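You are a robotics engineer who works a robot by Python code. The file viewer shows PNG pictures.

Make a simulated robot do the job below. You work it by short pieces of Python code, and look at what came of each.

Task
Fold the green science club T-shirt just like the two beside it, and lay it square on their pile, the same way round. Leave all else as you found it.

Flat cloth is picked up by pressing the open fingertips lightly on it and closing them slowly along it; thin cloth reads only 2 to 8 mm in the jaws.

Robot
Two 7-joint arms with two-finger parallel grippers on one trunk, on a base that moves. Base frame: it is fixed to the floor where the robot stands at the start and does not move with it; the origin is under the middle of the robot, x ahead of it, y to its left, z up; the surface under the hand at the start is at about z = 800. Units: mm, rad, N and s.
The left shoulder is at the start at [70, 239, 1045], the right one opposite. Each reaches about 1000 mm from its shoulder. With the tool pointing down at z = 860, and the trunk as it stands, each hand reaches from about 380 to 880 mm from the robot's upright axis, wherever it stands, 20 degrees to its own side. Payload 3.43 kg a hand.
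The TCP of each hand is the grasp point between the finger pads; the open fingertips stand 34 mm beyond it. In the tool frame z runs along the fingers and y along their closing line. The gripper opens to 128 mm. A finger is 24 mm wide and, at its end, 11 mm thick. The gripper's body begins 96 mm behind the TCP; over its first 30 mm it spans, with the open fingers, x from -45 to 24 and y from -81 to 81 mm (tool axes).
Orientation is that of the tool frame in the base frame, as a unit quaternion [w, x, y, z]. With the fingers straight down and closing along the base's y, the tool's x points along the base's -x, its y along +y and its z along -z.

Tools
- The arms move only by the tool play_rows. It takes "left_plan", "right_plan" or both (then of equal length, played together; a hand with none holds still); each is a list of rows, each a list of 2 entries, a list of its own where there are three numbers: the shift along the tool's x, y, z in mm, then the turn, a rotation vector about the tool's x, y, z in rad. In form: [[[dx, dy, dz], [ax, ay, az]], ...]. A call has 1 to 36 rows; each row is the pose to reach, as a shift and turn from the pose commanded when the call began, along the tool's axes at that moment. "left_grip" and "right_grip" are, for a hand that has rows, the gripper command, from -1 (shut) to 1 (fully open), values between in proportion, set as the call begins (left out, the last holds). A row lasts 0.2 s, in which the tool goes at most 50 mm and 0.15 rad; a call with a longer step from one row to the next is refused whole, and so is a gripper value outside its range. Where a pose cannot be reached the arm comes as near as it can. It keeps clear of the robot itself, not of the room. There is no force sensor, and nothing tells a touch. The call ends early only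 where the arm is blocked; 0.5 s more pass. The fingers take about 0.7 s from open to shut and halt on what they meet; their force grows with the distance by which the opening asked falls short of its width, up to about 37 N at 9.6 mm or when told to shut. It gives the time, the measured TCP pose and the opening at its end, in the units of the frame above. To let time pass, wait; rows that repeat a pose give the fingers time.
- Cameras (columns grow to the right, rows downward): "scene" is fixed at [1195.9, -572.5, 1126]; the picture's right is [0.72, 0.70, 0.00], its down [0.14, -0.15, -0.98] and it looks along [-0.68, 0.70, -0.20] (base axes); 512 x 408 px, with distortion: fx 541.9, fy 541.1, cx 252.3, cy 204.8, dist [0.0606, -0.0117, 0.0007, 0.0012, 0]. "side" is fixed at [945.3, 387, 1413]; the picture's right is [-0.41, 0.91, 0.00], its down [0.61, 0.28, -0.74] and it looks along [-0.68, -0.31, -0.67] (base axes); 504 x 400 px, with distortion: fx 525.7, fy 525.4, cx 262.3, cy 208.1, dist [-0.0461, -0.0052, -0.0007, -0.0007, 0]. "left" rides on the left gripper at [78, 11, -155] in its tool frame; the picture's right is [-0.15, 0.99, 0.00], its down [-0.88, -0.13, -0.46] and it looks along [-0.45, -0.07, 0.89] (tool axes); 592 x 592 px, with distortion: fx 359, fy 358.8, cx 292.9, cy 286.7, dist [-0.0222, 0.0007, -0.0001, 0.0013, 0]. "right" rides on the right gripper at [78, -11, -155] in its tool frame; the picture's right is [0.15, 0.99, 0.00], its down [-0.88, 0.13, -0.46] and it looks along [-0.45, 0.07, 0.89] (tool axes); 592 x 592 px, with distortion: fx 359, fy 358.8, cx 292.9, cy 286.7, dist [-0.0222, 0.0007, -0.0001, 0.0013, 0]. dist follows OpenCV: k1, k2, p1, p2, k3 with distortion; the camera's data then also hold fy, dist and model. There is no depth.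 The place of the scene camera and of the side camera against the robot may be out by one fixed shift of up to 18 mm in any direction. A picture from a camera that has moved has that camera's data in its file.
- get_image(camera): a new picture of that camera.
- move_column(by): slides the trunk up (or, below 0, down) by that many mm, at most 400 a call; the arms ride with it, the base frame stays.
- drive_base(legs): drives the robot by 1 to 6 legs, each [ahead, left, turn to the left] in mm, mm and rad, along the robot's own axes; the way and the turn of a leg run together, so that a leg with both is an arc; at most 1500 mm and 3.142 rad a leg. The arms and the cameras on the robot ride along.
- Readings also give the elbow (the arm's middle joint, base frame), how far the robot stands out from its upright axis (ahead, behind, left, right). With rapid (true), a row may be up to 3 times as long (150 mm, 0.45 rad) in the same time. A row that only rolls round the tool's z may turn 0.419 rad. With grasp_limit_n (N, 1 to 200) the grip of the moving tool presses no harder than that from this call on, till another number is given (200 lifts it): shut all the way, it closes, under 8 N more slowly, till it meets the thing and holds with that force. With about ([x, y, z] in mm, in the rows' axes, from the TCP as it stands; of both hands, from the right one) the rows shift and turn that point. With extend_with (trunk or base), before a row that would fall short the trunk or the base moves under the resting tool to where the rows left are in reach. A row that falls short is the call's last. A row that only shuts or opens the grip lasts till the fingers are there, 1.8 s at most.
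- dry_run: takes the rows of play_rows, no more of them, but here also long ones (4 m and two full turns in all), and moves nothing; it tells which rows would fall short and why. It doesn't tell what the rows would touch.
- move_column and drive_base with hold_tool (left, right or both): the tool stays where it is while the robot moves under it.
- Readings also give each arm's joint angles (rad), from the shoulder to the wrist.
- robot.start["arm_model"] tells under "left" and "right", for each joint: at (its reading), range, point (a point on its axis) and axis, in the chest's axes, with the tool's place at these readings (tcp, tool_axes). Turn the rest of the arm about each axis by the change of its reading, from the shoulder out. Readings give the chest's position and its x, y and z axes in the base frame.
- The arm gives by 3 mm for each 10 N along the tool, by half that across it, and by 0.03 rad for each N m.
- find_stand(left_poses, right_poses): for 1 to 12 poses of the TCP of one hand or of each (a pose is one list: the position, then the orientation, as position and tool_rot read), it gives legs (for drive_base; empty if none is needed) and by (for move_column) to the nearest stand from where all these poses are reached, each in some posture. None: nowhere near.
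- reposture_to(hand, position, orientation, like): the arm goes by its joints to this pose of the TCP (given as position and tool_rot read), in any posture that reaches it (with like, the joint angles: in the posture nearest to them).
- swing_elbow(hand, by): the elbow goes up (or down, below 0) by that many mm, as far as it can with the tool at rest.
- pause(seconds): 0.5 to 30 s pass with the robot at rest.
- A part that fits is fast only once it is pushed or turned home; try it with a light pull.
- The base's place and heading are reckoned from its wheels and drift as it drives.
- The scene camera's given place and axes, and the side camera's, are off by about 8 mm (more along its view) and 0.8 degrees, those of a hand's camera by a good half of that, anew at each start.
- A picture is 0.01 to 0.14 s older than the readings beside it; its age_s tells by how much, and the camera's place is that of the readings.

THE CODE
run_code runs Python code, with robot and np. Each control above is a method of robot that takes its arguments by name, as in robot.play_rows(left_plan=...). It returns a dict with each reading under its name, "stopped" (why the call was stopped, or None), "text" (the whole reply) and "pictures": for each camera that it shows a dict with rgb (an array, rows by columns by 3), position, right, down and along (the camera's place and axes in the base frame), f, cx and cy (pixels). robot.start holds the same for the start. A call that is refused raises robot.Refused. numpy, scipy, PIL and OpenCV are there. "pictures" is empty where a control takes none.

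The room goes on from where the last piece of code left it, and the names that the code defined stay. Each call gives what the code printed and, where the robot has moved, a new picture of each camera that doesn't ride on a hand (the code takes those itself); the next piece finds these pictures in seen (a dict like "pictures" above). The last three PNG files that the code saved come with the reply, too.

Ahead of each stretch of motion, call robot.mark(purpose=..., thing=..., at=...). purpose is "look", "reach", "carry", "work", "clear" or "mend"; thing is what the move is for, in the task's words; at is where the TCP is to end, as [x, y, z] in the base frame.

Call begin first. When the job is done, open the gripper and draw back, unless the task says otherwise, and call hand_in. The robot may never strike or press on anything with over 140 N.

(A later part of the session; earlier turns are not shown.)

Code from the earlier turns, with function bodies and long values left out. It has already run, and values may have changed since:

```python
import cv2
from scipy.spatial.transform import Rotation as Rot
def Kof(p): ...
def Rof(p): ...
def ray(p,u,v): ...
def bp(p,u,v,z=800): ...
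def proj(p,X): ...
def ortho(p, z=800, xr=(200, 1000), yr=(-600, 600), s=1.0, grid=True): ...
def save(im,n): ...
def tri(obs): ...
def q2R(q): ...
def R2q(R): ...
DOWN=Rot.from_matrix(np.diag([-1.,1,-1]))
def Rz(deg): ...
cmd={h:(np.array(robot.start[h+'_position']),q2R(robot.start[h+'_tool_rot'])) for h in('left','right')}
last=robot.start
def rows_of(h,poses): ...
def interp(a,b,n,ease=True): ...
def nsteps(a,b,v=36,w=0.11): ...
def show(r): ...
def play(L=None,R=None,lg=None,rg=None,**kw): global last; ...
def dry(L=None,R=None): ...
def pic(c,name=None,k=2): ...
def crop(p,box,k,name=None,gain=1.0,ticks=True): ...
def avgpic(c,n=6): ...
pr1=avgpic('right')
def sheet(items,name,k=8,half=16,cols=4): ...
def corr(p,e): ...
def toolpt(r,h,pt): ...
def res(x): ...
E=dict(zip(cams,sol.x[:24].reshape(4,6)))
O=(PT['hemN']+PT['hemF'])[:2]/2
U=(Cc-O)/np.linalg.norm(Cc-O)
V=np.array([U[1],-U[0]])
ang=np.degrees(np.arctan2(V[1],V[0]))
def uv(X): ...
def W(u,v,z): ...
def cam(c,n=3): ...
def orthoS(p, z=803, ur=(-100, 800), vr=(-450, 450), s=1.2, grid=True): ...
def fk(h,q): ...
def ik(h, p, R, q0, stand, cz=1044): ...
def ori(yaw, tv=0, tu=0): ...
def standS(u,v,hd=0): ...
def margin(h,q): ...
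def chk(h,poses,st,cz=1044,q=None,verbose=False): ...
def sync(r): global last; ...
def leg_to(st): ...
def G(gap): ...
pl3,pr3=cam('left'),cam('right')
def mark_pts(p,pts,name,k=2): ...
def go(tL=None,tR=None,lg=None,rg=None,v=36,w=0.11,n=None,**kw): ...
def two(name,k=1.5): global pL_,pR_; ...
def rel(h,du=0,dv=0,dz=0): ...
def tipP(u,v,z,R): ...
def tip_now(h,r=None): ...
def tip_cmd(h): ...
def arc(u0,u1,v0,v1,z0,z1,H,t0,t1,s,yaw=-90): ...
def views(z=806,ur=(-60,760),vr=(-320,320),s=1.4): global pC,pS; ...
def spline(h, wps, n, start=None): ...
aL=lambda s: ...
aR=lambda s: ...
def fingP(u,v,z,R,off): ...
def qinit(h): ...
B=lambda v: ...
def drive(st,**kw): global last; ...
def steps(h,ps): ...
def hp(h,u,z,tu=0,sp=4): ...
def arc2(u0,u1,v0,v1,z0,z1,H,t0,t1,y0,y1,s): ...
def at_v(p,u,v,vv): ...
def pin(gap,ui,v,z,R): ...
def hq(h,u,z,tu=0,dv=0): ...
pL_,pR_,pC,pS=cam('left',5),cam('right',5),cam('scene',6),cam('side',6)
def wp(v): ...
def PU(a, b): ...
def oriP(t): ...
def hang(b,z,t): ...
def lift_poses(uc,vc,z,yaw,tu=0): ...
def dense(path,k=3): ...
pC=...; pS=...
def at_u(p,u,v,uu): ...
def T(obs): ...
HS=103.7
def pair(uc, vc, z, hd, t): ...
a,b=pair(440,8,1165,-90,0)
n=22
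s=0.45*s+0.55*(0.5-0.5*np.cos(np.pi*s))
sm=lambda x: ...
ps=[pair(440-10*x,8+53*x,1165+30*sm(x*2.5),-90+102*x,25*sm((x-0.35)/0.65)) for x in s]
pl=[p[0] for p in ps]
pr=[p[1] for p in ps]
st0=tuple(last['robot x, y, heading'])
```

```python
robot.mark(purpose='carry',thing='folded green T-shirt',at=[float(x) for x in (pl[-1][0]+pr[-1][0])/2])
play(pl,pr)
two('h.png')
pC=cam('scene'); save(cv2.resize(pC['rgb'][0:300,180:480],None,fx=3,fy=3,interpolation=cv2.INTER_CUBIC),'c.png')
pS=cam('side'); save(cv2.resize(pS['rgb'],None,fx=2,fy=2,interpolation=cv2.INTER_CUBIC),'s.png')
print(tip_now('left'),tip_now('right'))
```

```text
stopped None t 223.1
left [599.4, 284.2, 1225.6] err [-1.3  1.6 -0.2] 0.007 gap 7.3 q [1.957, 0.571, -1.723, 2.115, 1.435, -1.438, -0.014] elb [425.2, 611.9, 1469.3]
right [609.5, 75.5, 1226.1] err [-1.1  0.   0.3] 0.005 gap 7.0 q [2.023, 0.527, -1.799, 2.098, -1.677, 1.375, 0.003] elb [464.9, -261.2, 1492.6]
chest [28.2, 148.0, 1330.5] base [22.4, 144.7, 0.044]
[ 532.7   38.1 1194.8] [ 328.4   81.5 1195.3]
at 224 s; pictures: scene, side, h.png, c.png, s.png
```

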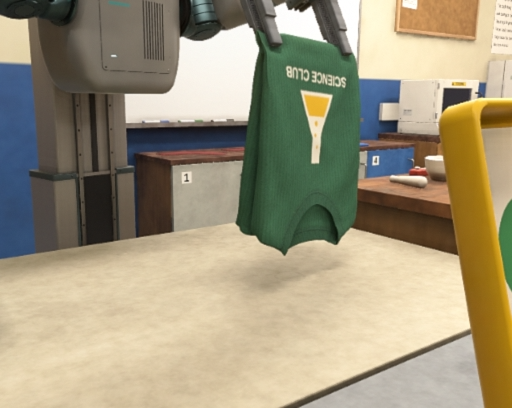

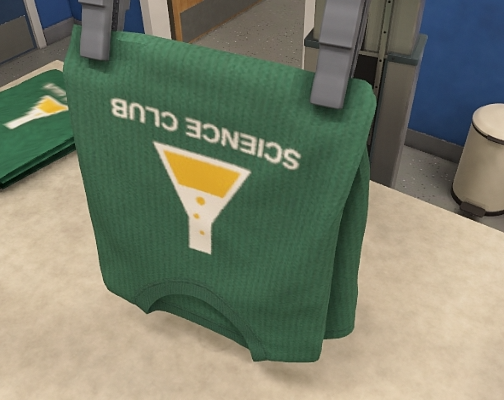

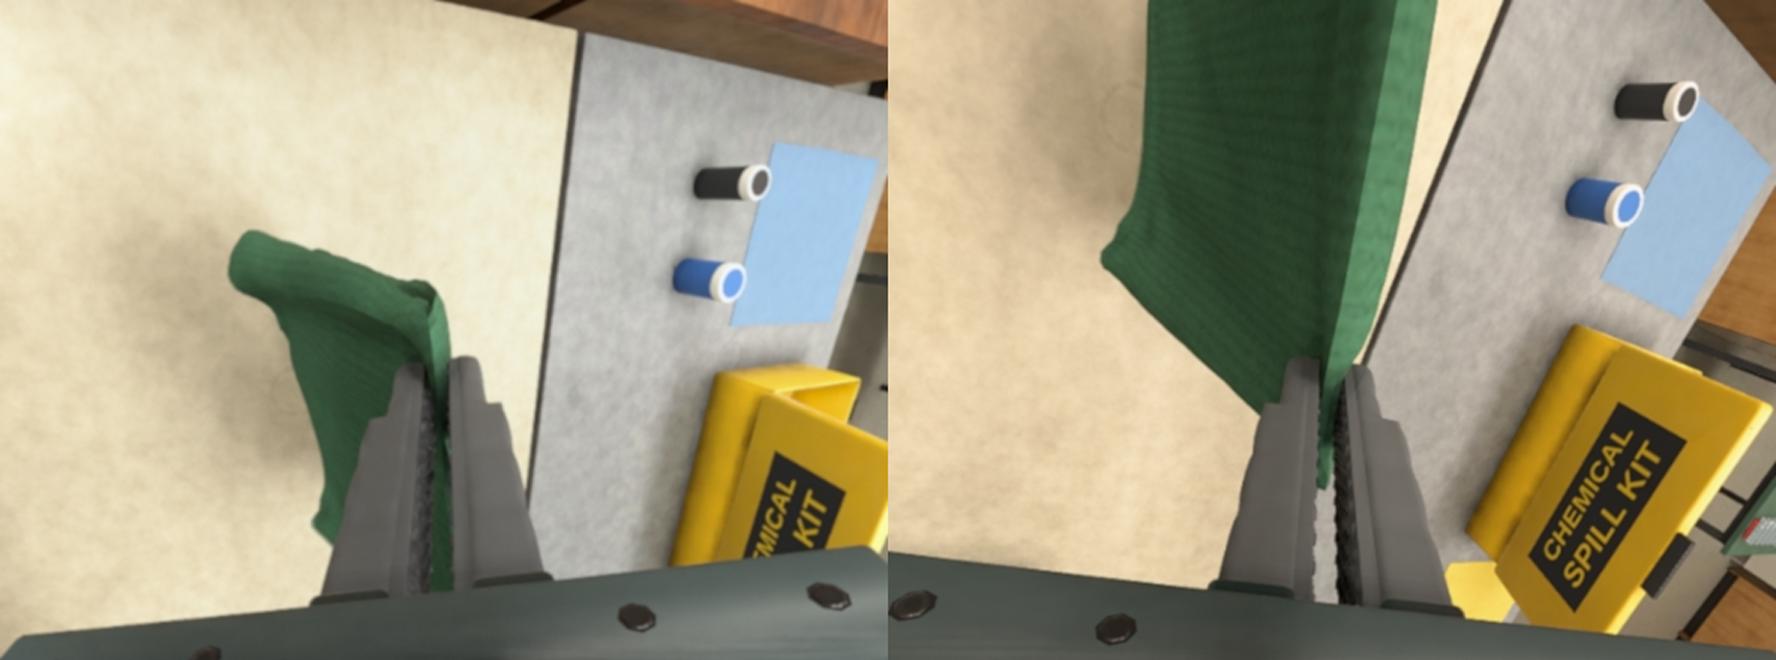

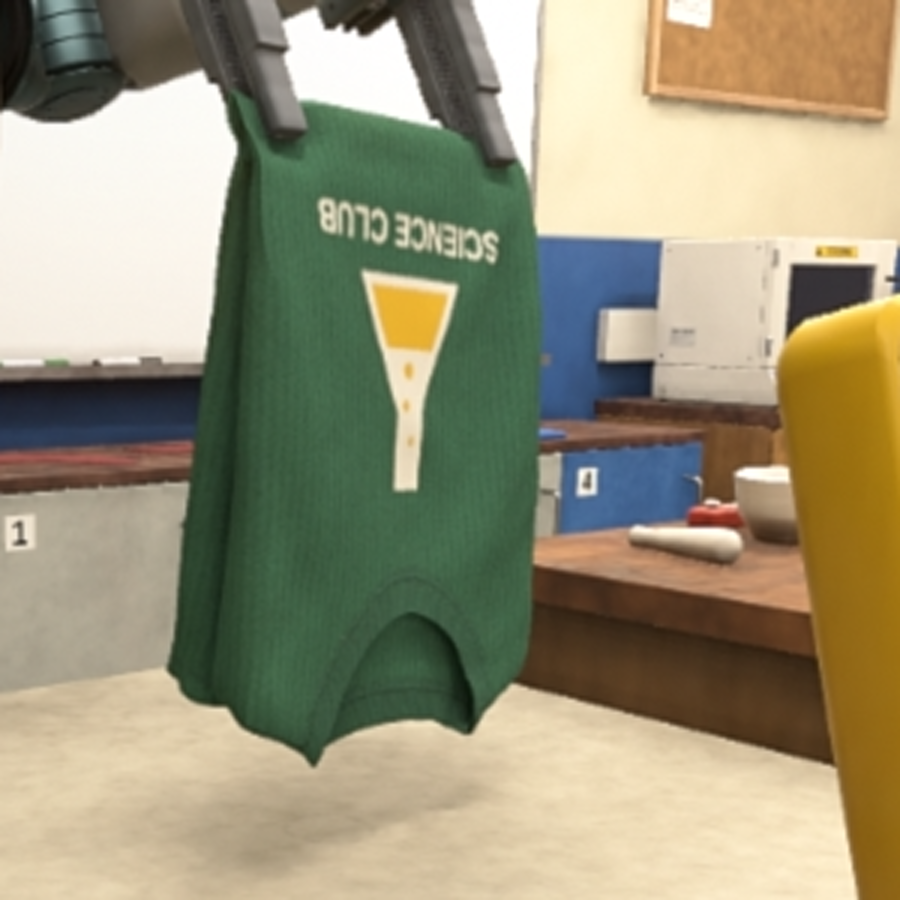

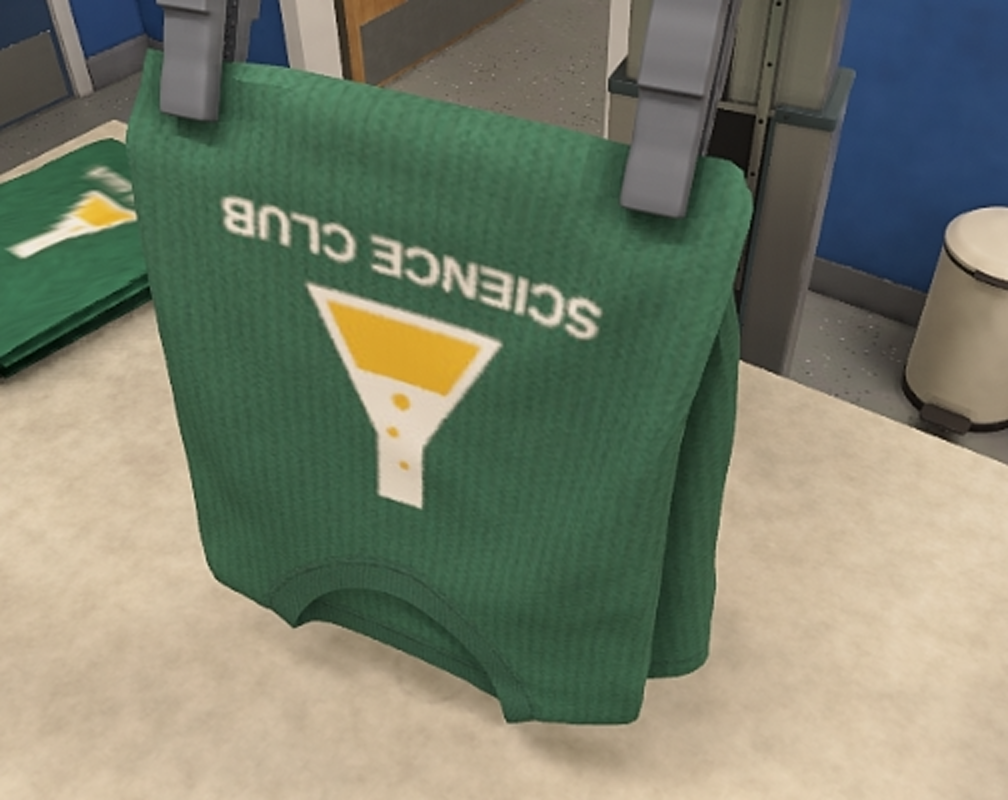

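```python
def inhand(X,hd=12):
    c=(tip_now('left')+tip_now('right'))/2; a=np.radians(hd); d=X-c
    return np.array([d[0]*np.cos(a)-d[1]*np.sin(a), d[0]*np.sin(a)+d[1]*np.cos(a), d[2]]).round()
for nm,o in (('collarR',[(pC,285.3,255.7),(pS,148.5,314)]),('collarL',[(pC,336.7,245),(pS,254,361)]),('shR',[(pC,256,236),(pS,106.5,287.5)]),('shL',[(pC,353.3,225),(pS,319,360.5)]),
             ('hemR',[(pC,236,222.7),(pR_,143.3,173.3),(pL_,210,350)]),('hemL',[(pS,353,332.5),(pL_,157,170)]),
             ('flask top',[(pC,180+405/3,491/3),(pS,200.5,251.5)]),('flask bl',[(pC,180+362/3,270/3),(pS,153.5,141.5)]),('flask br',[(pC,180+458/3,283/3),(pS,251,172)]),
             ('foldR',[(pC,180+228/3,92/3),(pS,73,24.5)])):
    X,e=T(o); print(nm,X,inhand(X),e)
```

```text
collarR [344.5 107.3 862.9] [ -94.   29. -332.] [array([-0.2, -0.2]), array([-0. ,  0.4])]
collarL [490.4  83.1 853.3] [  54.   35. -342.] [array([-0.4, -0.3]), array([0. , 0.7])]
shR [286.5 114.7 899.7] [-152.   24. -295.] [array([4.6, 4.2]), array([-0.4, -7.9])]
shL [561.6  55.1 877.8] [ 129.   23. -317.] [array([-1.2, -0.8]), array([0.1, 2.5])]
hemR [298.8  39.6 909.3] [-125.  -47. -286.] [array([3.4, 1.6]), array([ 5.4, -0.9]), array([-5.6,  6.1])]
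hemL [567.5  -0.6 880.4] [ 147.  -31. -315.] [array([-6.4, -2.6]), array([-1.9, -6.8])]
flask top [ 426.7   85.2 1009.9] [  -9.   24. -185.] [array([-0.2, -0.2]), array([0. , 0.4])]
flask bl [ 386.6   87.3 1134.3] [-49.  18. -61.] [array([-0.1, -0.1]), array([0. , 0.2])]
flask br [ 480.6   67.8 1128.1] [ 47.  18. -67.] [array([-0., -0.]), array([0., 0.])]
foldR [ 299.2   79.2 1221. ] [-133.   -8.   26.] [array([-0. , -0.1]), array([0., 0.])]
at 224 s; pictures: none, as the robot has not moved
```

```python
def orthoH(p,b,hd=12,ar=(-200,200),zr=(-370,50),s=1.6,slope=0):
    c=(tip_now('left')+tip_now('right'))/2; h=np.radians(hd)
    zs=np.arange(zr[1],zr[0],-1/s); as_=np.arange(ar[1],ar[0],-1/s)
    Z,A=np.meshgrid(zs,as_,indexing='ij'); B=b+slope*Z
    Uu=c[0]+A*np.cos(h)+B*np.sin(h); Vv=c[1]-A*np.sin(h)+B*np.cos(h)
    XY=O+Uu.reshape(-1,1)*U+Vv.reshape(-1,1)*V
    q=proj(p,np.c_[XY,c[2]+Z.ravel()]).astype(np.float32)
    im=np.ascontiguousarray(cv2.remap(p['rgb'],q[:,0].reshape(A.shape),q[:,1].reshape(A.shape),cv2.INTER_CUBIC)); ov=im.copy()
    for z in range(-350,51,50): cv2.line(ov,(0,int((zr[1]-z)*s)),(im.shape[1],int((zr[1]-z)*s)),(255,255,255),1)
    for a in range(-200,201,50): cv2.line(ov,(int((ar[1]-a)*s),0),(int((ar[1]-a)*s),im.shape[0]),(255,255,255),1)
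    im=cv2.addWeighted(im,0.75,ov,0.25,0)
    for z in range(-350,51,50): cv2.putText(im,str(z),(2,int((zr[1]-z)*s)-2),0,0.4,(255,60,60),1,cv2.LINE_AA)
    for a in range(-200,201,50): cv2.putText(im,str(a),(int((ar[1]-a)*s)+2,14),0,0.4,(255,255,0),1,cv2.LINE_AA)
    return im
save(np.hstack([orthoH(pS,15,slope=-0.05),orthoH(pC,15,slope=-0.05)]),'o2.png')
```

```text
at 224 s; pictures: o2.png
```

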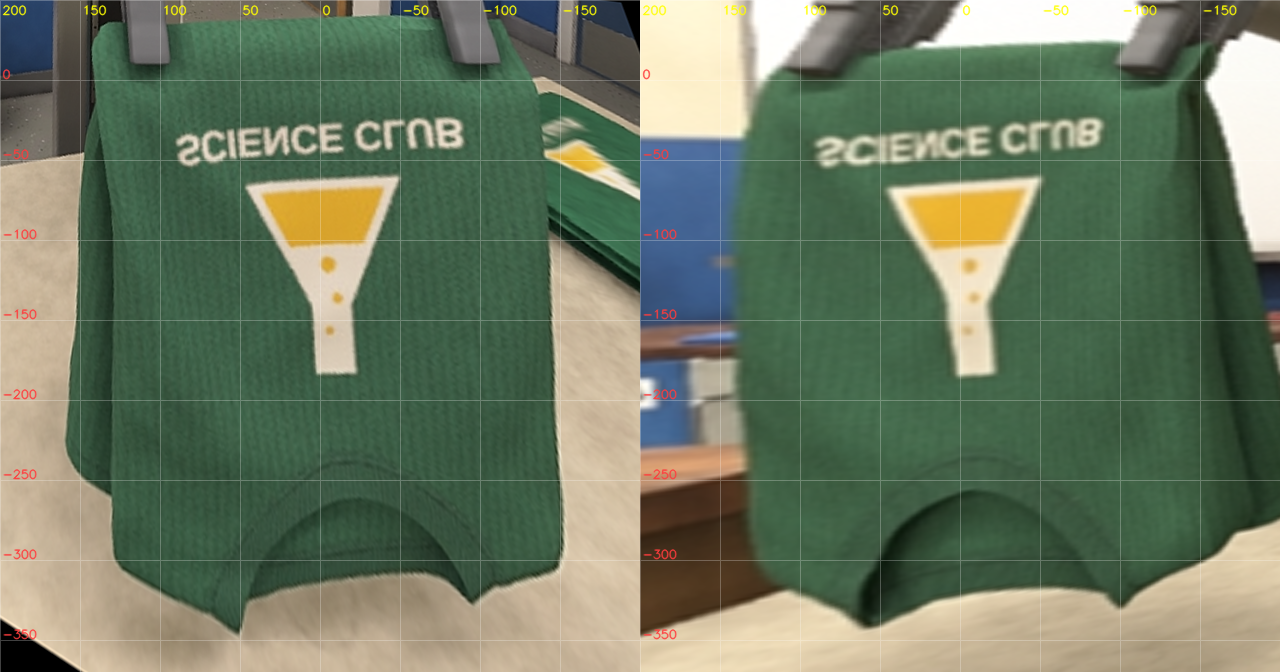

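```python
names=[k for k,v in globals().items() if isinstance(v,dict) and 'rgb' in v]
for k in names:
    p=globals()[k]; print(k,p['rgb'].shape,np.r_[uv(np.array(p['position'])),p['position'][2]].round(),np.round(p['along'],2))
print(robot.start['pictures'].keys())
```

```text
p (400, 504, 3) [ 687.  349. 1413.] [-0.68 -0.31 -0.67]
pr1 (592, 592, 3) [-209. -121. 1278.] [ 0.27  0.01 -0.96]
ps1 (400, 504, 3) [ 687.  349. 1413.] [-0.68 -0.31 -0.67]
pc1 (408, 512, 3) [-220.  750. 1126.] [-0.68  0.7  -0.2 ]
pl1 (592, 592, 3) [ 679. -102. 1127.] [ 0.45 -0.07 -0.89]
sc0 (408, 512, 3) [-220.  750. 1126.] [-0.68  0.7  -0.2 ]
sd0 (400, 504, 3) [ 687.  349. 1413.] [-0.68 -0.31 -0.67]
r0 (592, 592, 3) [  88.  -77. 1122.] [ 0.45  0.06 -0.89]
cs (408, 512, 3) [-226.  769. 1121.] [-0.68  0.71 -0.19]
cd (400, 504, 3) [ 687.  356. 1411.] [-0.67 -0.31 -0.68]
cl (592, 592, 3) [ 680. -102. 1126.] [ 0.44 -0.07 -0.89]
pl2 (592, 592, 3) [ 557. -167. 1195.] [ 0.43 -0.13 -0.9 ]
pl3 (592, 592, 3) [ 611. -322. 1062.] [-0.13 -0.43 -0.89]
pr3 (592, 592, 3) [  96. -230. 1056.] [-0.   -0.46 -0.89]
pL_ (592, 592, 3) [ 594.  -44. 1371.] [ 0.34 -0.43 -0.84]
pR_ (592, 592, 3) [ 385.  -23. 1357.] [ 0.47 -0.44 -0.77]
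pS (400, 504, 3) [ 687.  356. 1411.] [-0.67 -0.31 -0.68]
pC (408, 512, 3) [-226.  769. 1121.] [-0.68  0.71 -0.19]
dict_keys(['scene', 'right', 'left', 'side'])
at 224 s; pictures: none, as the robot has not moved
```

```python
save(np.hstack([pr1['rgb'],pr3['rgb']]),'a.png')
save(np.hstack([orthoS(pr1,0,(-900,700),(-1400,-200),0.5),orthoS(pr3,0,(-900,700),(-1400,-200),0.5)]),'b.png')
save(orthoS(corr(pr1,E['right']),832,(-420,0),(-350,120),2),'o2.png')
```

```text
at 224 s; pictures: a.png, b.png, o2.png
```

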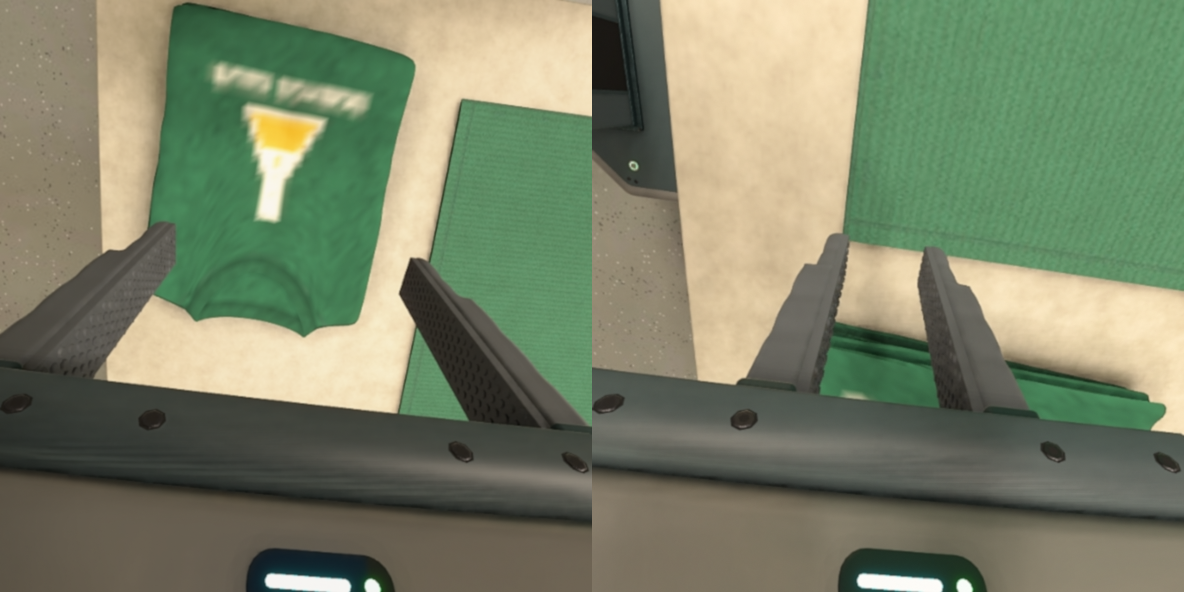

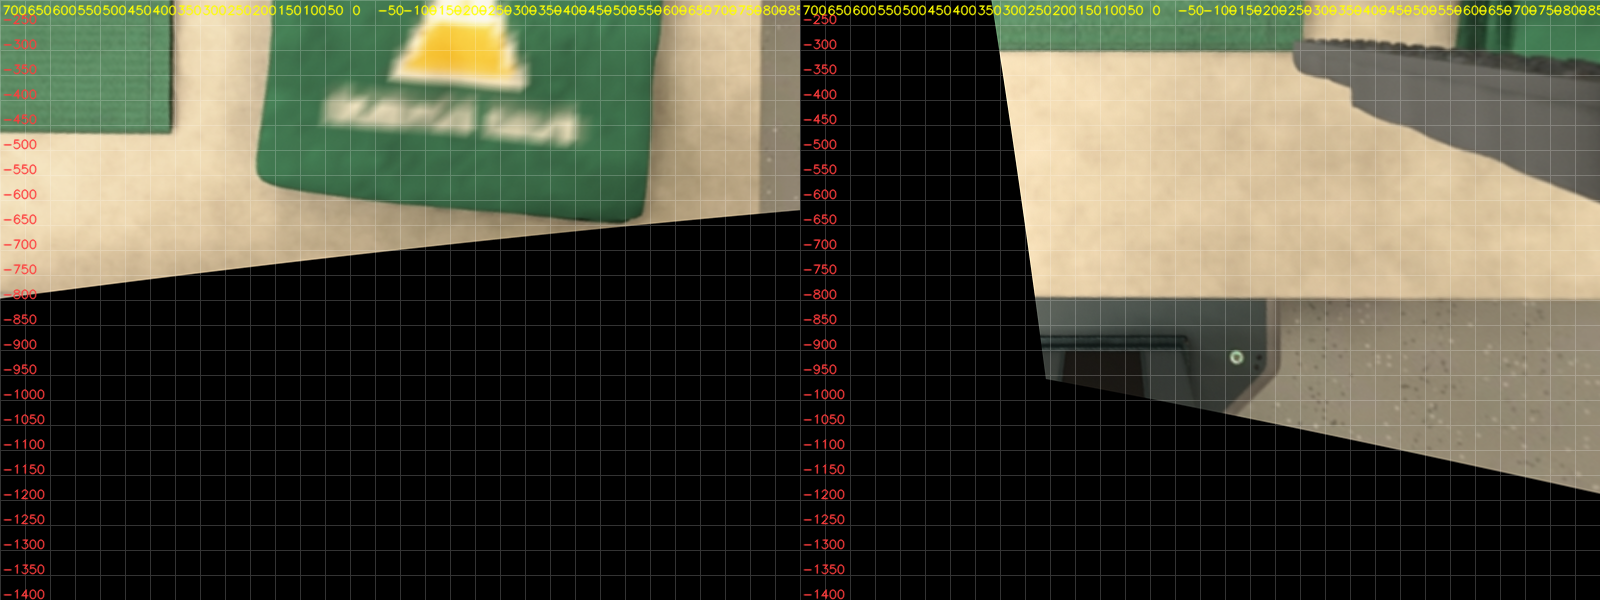

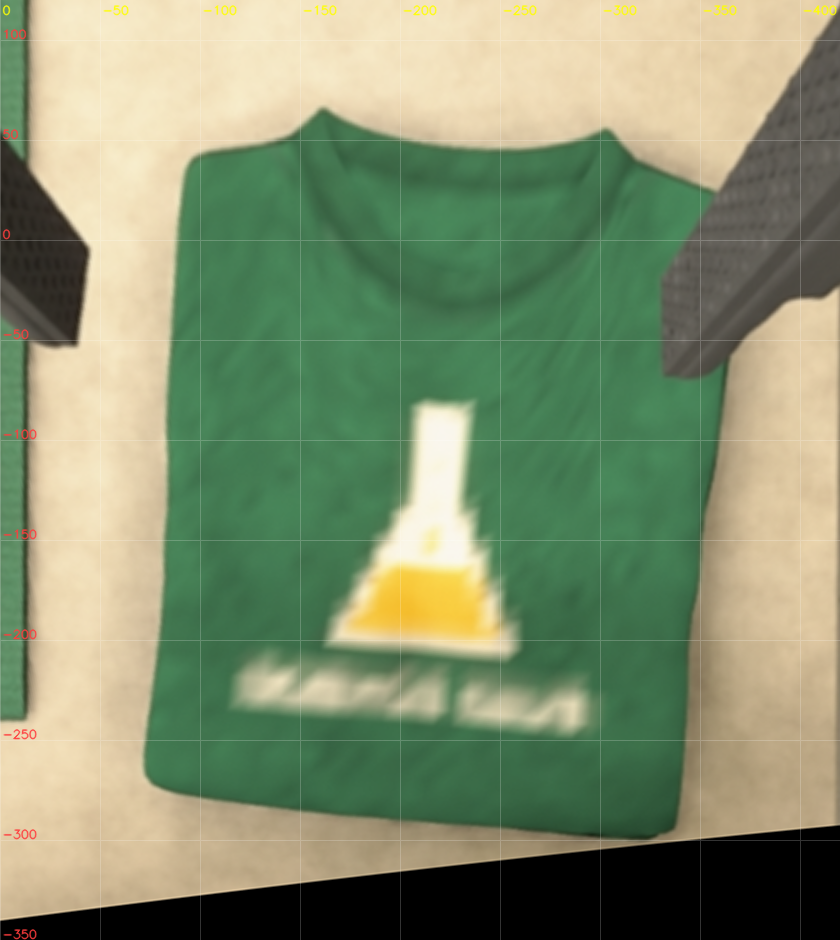

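```python
HD=-3.2
c_f=PU(-3,22)   # hands' centre at the end
def LP(a,b): # along my laying line: b=0 at the hands' final place
    h=np.radians(HD); return c_f+np.array([a*np.cos(h)+b*np.sin(h),-a*np.sin(h)+b*np.cos(h)])
S1=standS(*LP(0,-500),HD); print(LP(0,-500),S1,leg_to(S1))
robot.mark(purpose='carry',thing='folded green T-shirt',at=[float(x) for x in W(*LP(0,88),1226)])
drive(S1)
print(tip_now('left'),tip_now('right'))
two('h.png')
pS=cam('side'); save(cv2.resize(pS['rgb'][:260,:260],None,fx=3.5,fy=3.5,interpolation=cv2.INTER_CUBIC),'s.png')
```

```text
[-181.882 -767.54 ] (np.float64(-296.11083942838917), np.float64(-291.033073538864), np.float64(-0.21724303350076873)) [-280.4167010559329, -462.97019144484653, -0.2612430335007687]
stopped None t 227.2
left [303.5, -297.2, 1226.2] err [-0.6  0.8 -0.1] 0.005 gap 7.3 q [1.957, 0.569, -1.723, 2.115, 1.436, -1.438, -0.014] elb [216.5, 64.4, 1470.2]
right [260.5, -501.4, 1226.1] err [-0.6  0.   0.1] 0.003 gap 7.0 q [2.021, 0.531, -1.799, 2.098, -1.677, 1.372, 0.0] elb [31.9, -789.2, 1492.8]
chest [-283.1, -282.3, 1330.2] base [-289.7, -283.0, -0.214]
[ -92.4 -160.3 1195.4] [-300.8 -170.1 1195.3]
at 228 s; pictures: scene, side, h.png, s.png
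```

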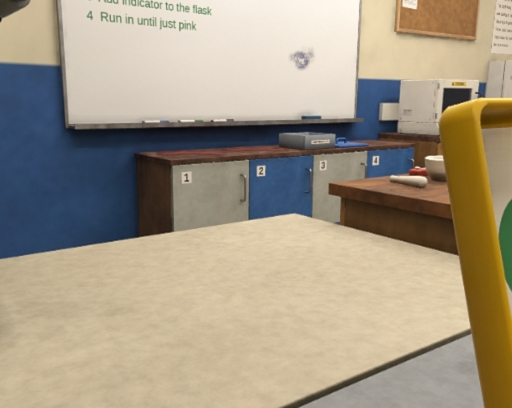

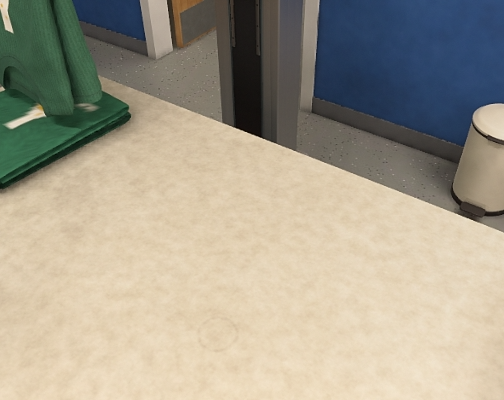

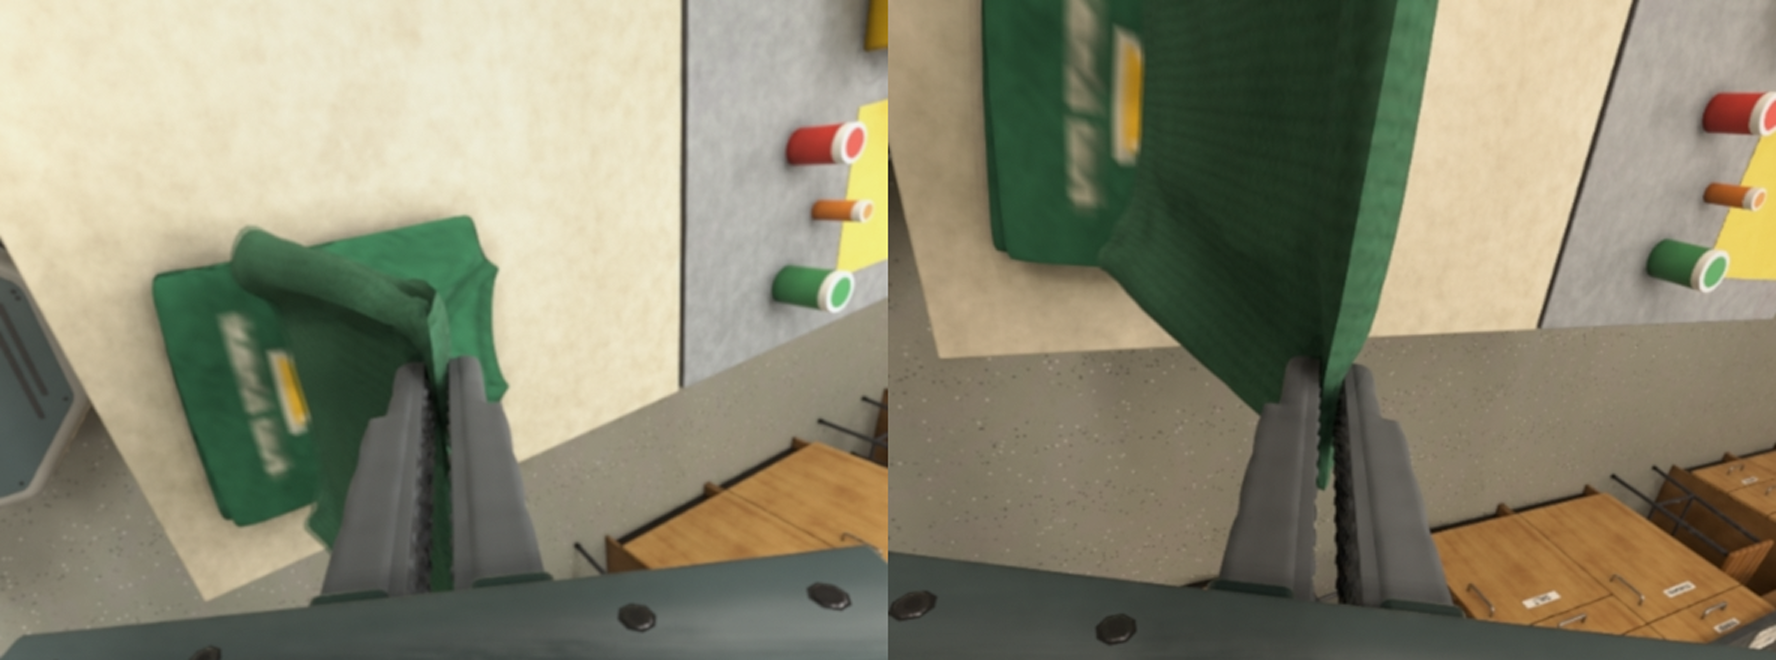

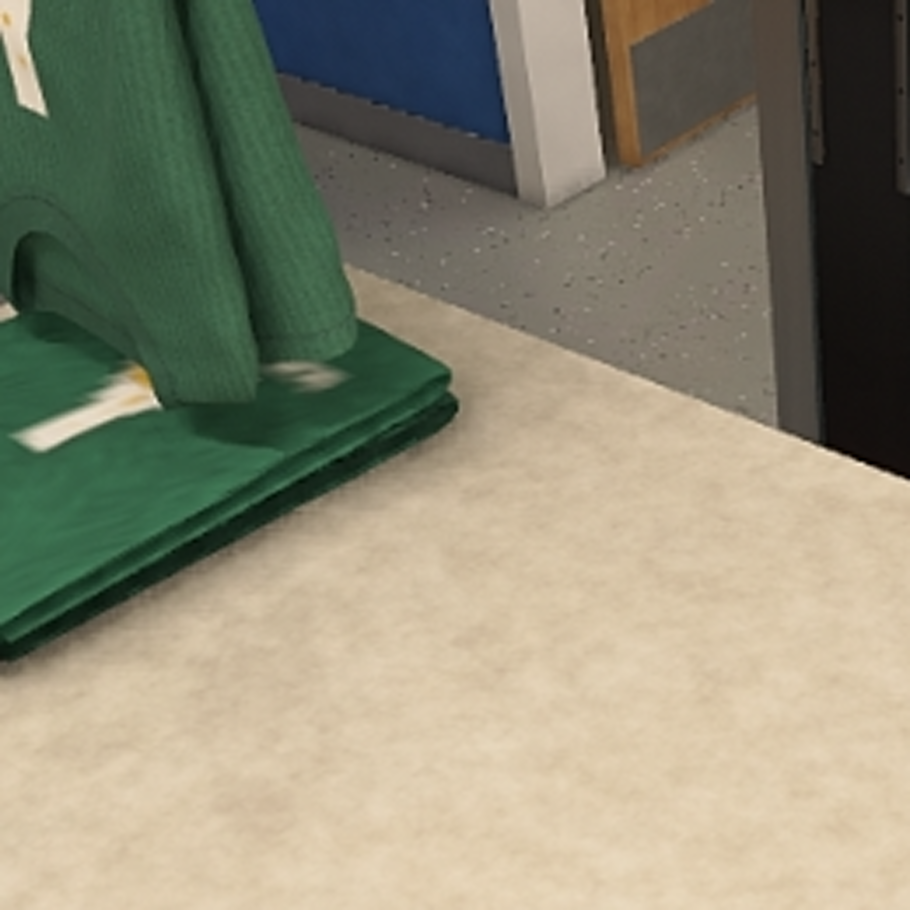

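```python
pL_,pR_=cam('left',3),cam('right',3)
def outline(im,ur,vr,s):
    pts=[(-72,-273),(-338,-299),(-366,22),(-304,56),(-161,66),(-93,42)]
    for u,v in pts: cv2.circle(im,(int((ur[1]-u)*s),int((vr[1]-v)*s)),4,(255,0,255),1,cv2.LINE_AA)
    return im
ur,vr=(-480,0),(-400,120)
save(np.hstack([outline(orthoS(p,832,ur,vr,1.8),ur,vr,1.8) for p in(pL_,pR_)]),'o2.png')
pL0,pR0=pL_,pR_
```

```text
at 228 s; pictures: o2.png
```

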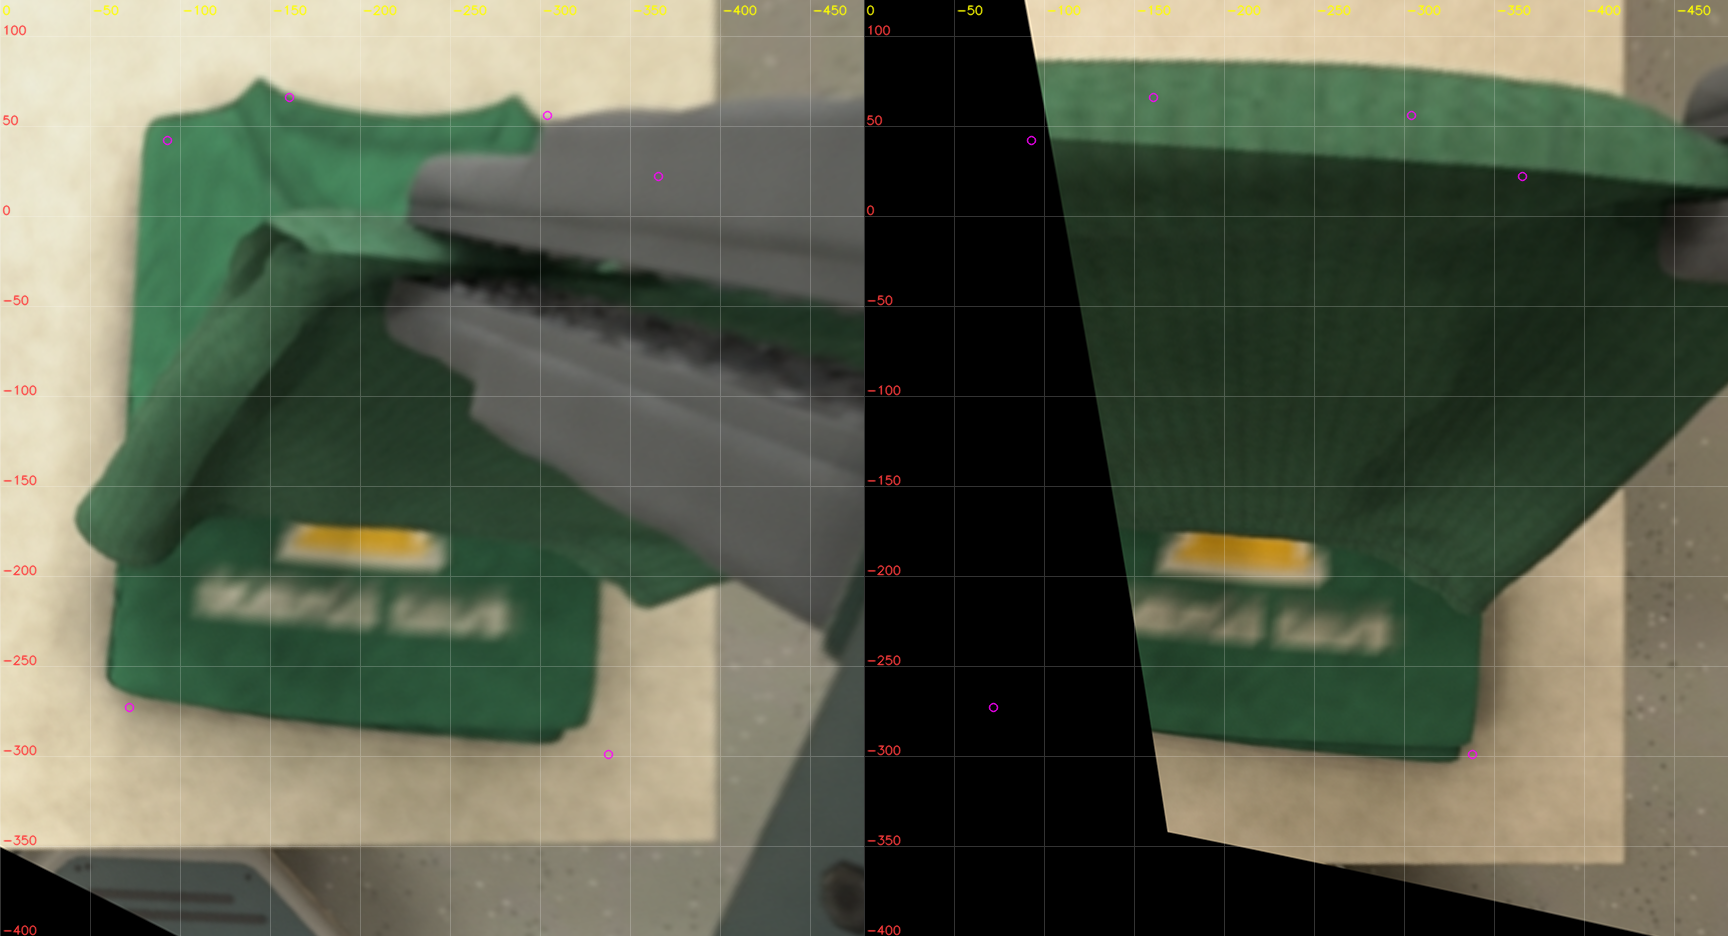

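```python
c_f=PU(-2,24)
def lay(b,z,t,a=0,hd=None): return pair(*LP(a,b),z,HD if hd is None else hd,t)
def now_ab():
    c=(tip_cmd('left')+tip_cmd('right'))/2; h=np.radians(HD); d=c[:2]-c_f
    return d[0]*np.cos(h)-d[1]*np.sin(h), d[0]*np.sin(h)+d[1]*np.cos(h), c[2]
from scipy.interpolate import PchipInterpolator
def laypath(wps,n,ease=0.5):
    # wps: (b,z,t,a), the first is the present pose
    P=np.array(wps,float); t=np.r_[0,np.cumsum(np.hypot(np.diff(P[:,0]),np.diff(P[:,1]))+1e-3)]; t/=t[-1]
    f=PchipInterpolator(t,P); s=np.arange(1,n+1)/n; s=(1-ease)*s+ease*(0.5-0.5*np.cos(np.pi*s))
    ps=[lay(*f(min(x,1))) for x in s]; return [p[0] for p in ps],[p[1] for p in ps]
a0,b0,z0=now_ab(); print(a0,b0,z0)
pl,pr=laypath([(b0,z0,25,a0),(260,1195,28,0),(330,1185,30,0),(358,1158,30,0)],14,0.9)
print(steps('left',pl),steps('right',pr)); d=dry(pl,pr)
l2,r2=laypath([(358,1158,30,0),(325,1119,30,0),(245,1089,30,0),(195,1059,31,0),(143,1019,32,0),(93,969,33,0),(45,919,34,0),(13,875,35,0),(0,852,35,0),(-45,852,35,0),(-50,930,25,0)],20,0)
d2=dry(pl+l2,pr+r2)
```

```text
17.76766143881562 100.86002669813756 1195.3
(np.float64(28.5), 0.017) (np.float64(28.5), 0.017)
every row is in reach
every row is in reach
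at 228 s; pictures: scene, side
```

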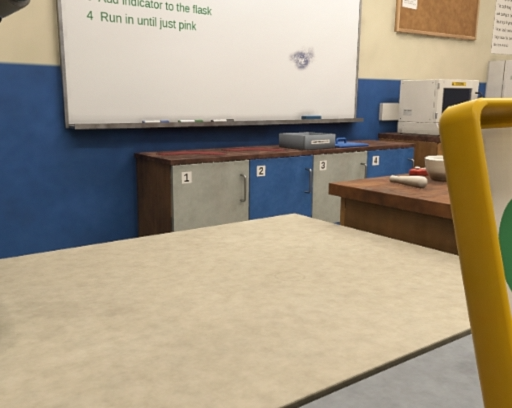

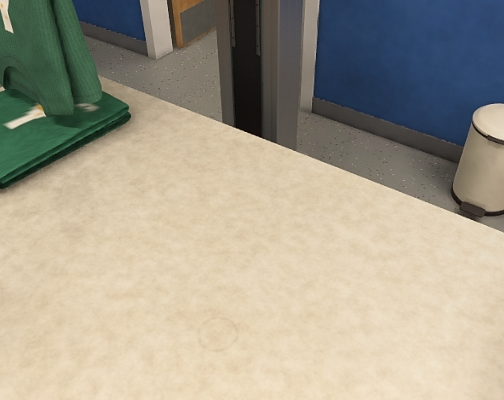

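```python
robot.mark(purpose='carry',thing='folded green T-shirt',at=[float(x) for x in (pl[-1][0]+pr[-1][0])/2])
play(pl,pr)
print(tip_now('left'),tip_now('right'))
two('h.png')
pC=cam('scene'); save(cv2.resize(pC['rgb'][60:408,0:200],None,fx=2.5,fy=2.5,interpolation=cv2.INTER_CUBIC),'c.png')
```

```text
stopped None t 232.3
left [548.8, -370.3, 1186.7] err [-0.9  0.2 -0.7] 0.005 gap 7.3 q [1.765, 0.307, -1.747, 1.244, 1.347, -1.208, -0.571] elb [251.8, -52.8, 1407.6]
right [503.5, -572.8, 1187.5] err [-1.5  0.3  0.1] 0.006 gap 7.0 q [1.805, 0.349, -1.82, 1.272, -1.747, 1.164, -0.578] elb [96.1, -728.4, 1423.6]
chest [-281.2, -283.3, 1331.6] base [-289.7, -282.9, -0.214]
[-125.4   96.  1157.2] [-332.3   83.8 1158. ]
at 232 s; pictures: scene, side, h.png, c.png
```

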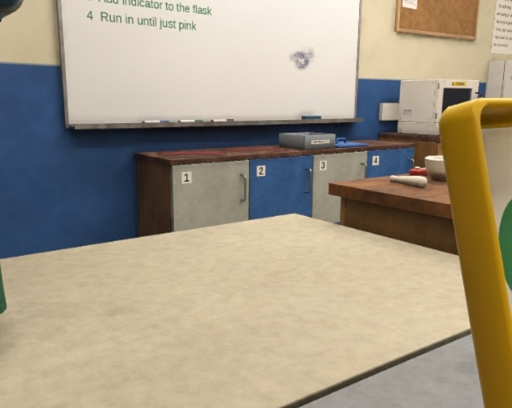

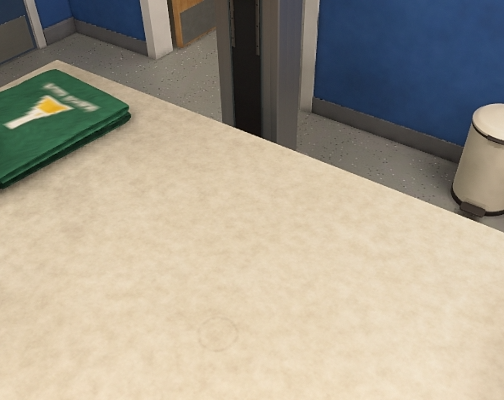

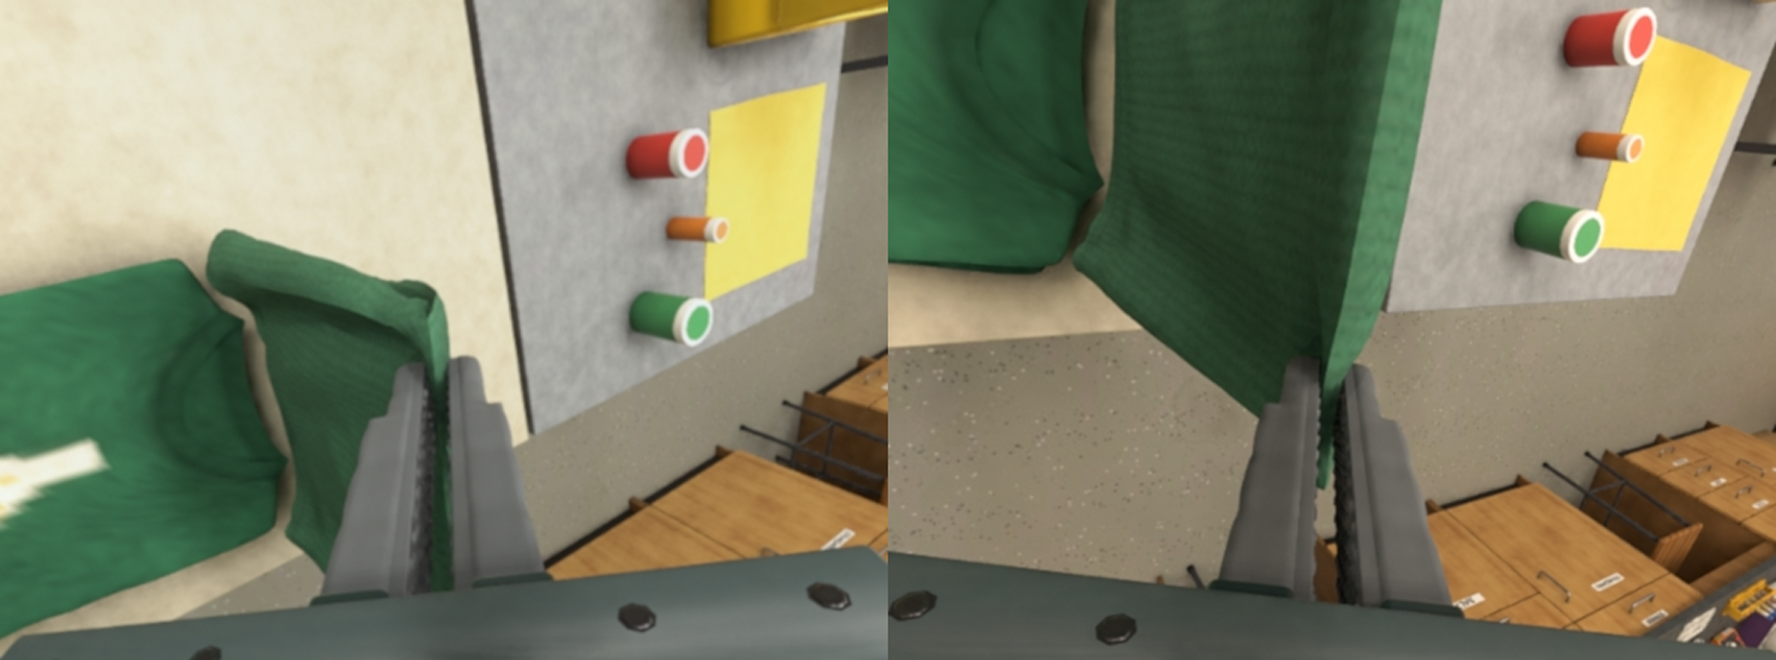

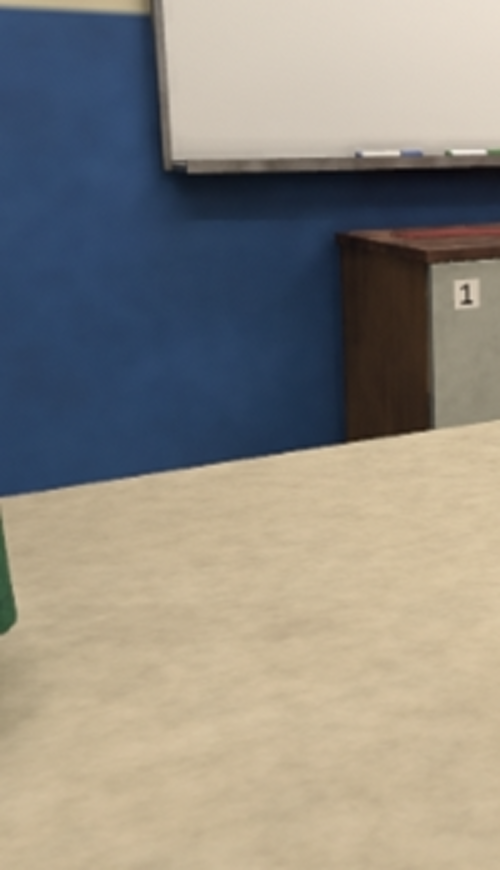

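```python
ur,vr=(-440,-20),(-60,160)
A=np.hstack([outline(orthoS(p,832,ur,vr,2),ur,vr,2) for p in(pL_,pR_)])
B=np.hstack([outline(orthoS(p,870,ur,vr,2),ur,vr,2) for p in(pL_,pR_)])
save(np.vstack([A,B]),'o2.png')
print(T([(pL_,288/1.5,537/1.5),(pR_,(1076-888)/1.5,262/1.5)]), T([(pL_,288/1.5,463/1.5),(pR_,(1102-888)/1.5,183/1.5)]))
```

```text
(array([-354.6,   39.3,  858.4]), [array([-2.7,  0.8]), array([3.8, 0.5])]) (array([-302.7,   70.4,  811.8]), [array([-2.7,  0.6]), array([3.7, 0.7])])
at 232 s; pictures: o2.png
```

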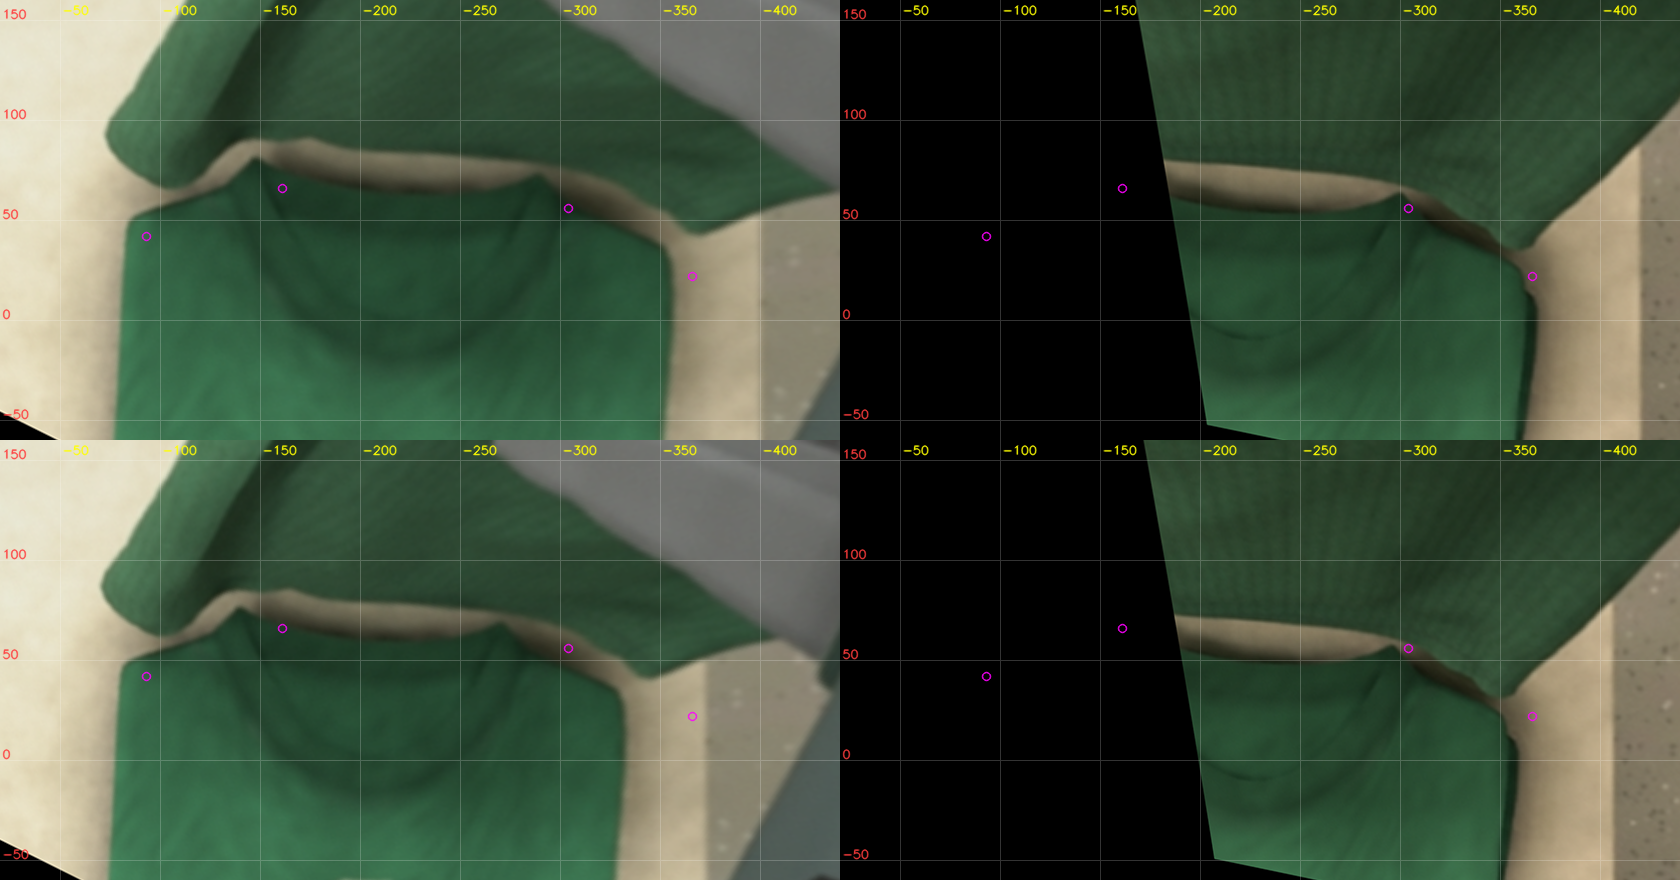

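```python
pl,pr=laypath([(358,1158,30,0),(343,1130,30,0),(322,1111,30,0),(285,1096,30,0),(245,1081,30.5,0),(215,1065,31,0)],12,0.4)
print(steps('left',pl),steps('right',pr))
robot.mark(purpose='carry',thing='folded green T-shirt onto the pile',at=[float(x) for x in (pl[-1][0]+pr[-1][0])/2])
play(pl,pr)
print(tip_now('left'),tip_now('right'))
two('h.png')
ur,vr=(-440,-20),(-100,160)
save(np.hstack([outline(orthoS(p,832,ur,vr,2),ur,vr,2) for p in(pL_,pR_)]),'o2.png')
```

```text
(np.float64(18.2), 0.004) (np.float64(18.2), 0.004)
stopped None t 235.5
left [408.6, -339.1, 1094.7] err [-0.9  0.5  0.6] 0.008 gap 7.3 q [1.709, 0.469, -1.845, 1.85, 1.068, -1.25, -0.063] elb [249.7, 17.4, 1375.3]
right [364.8, -541.9, 1094.2] err [-0.   0.2  0.1] 0.004 gap 7.0 q [1.773, 0.506, -1.936, 1.871, -2.049, 1.185, -0.056] elb [65.9, -787.1, 1397.3]
chest [-282.3, -282.2, 1330.6] base [-289.7, -282.9, -0.214]
[-117.3  -46.8 1065.6] [-324.2  -57.4 1065.1]
at 236 s; pictures: scene, side, h.png, o2.png
```

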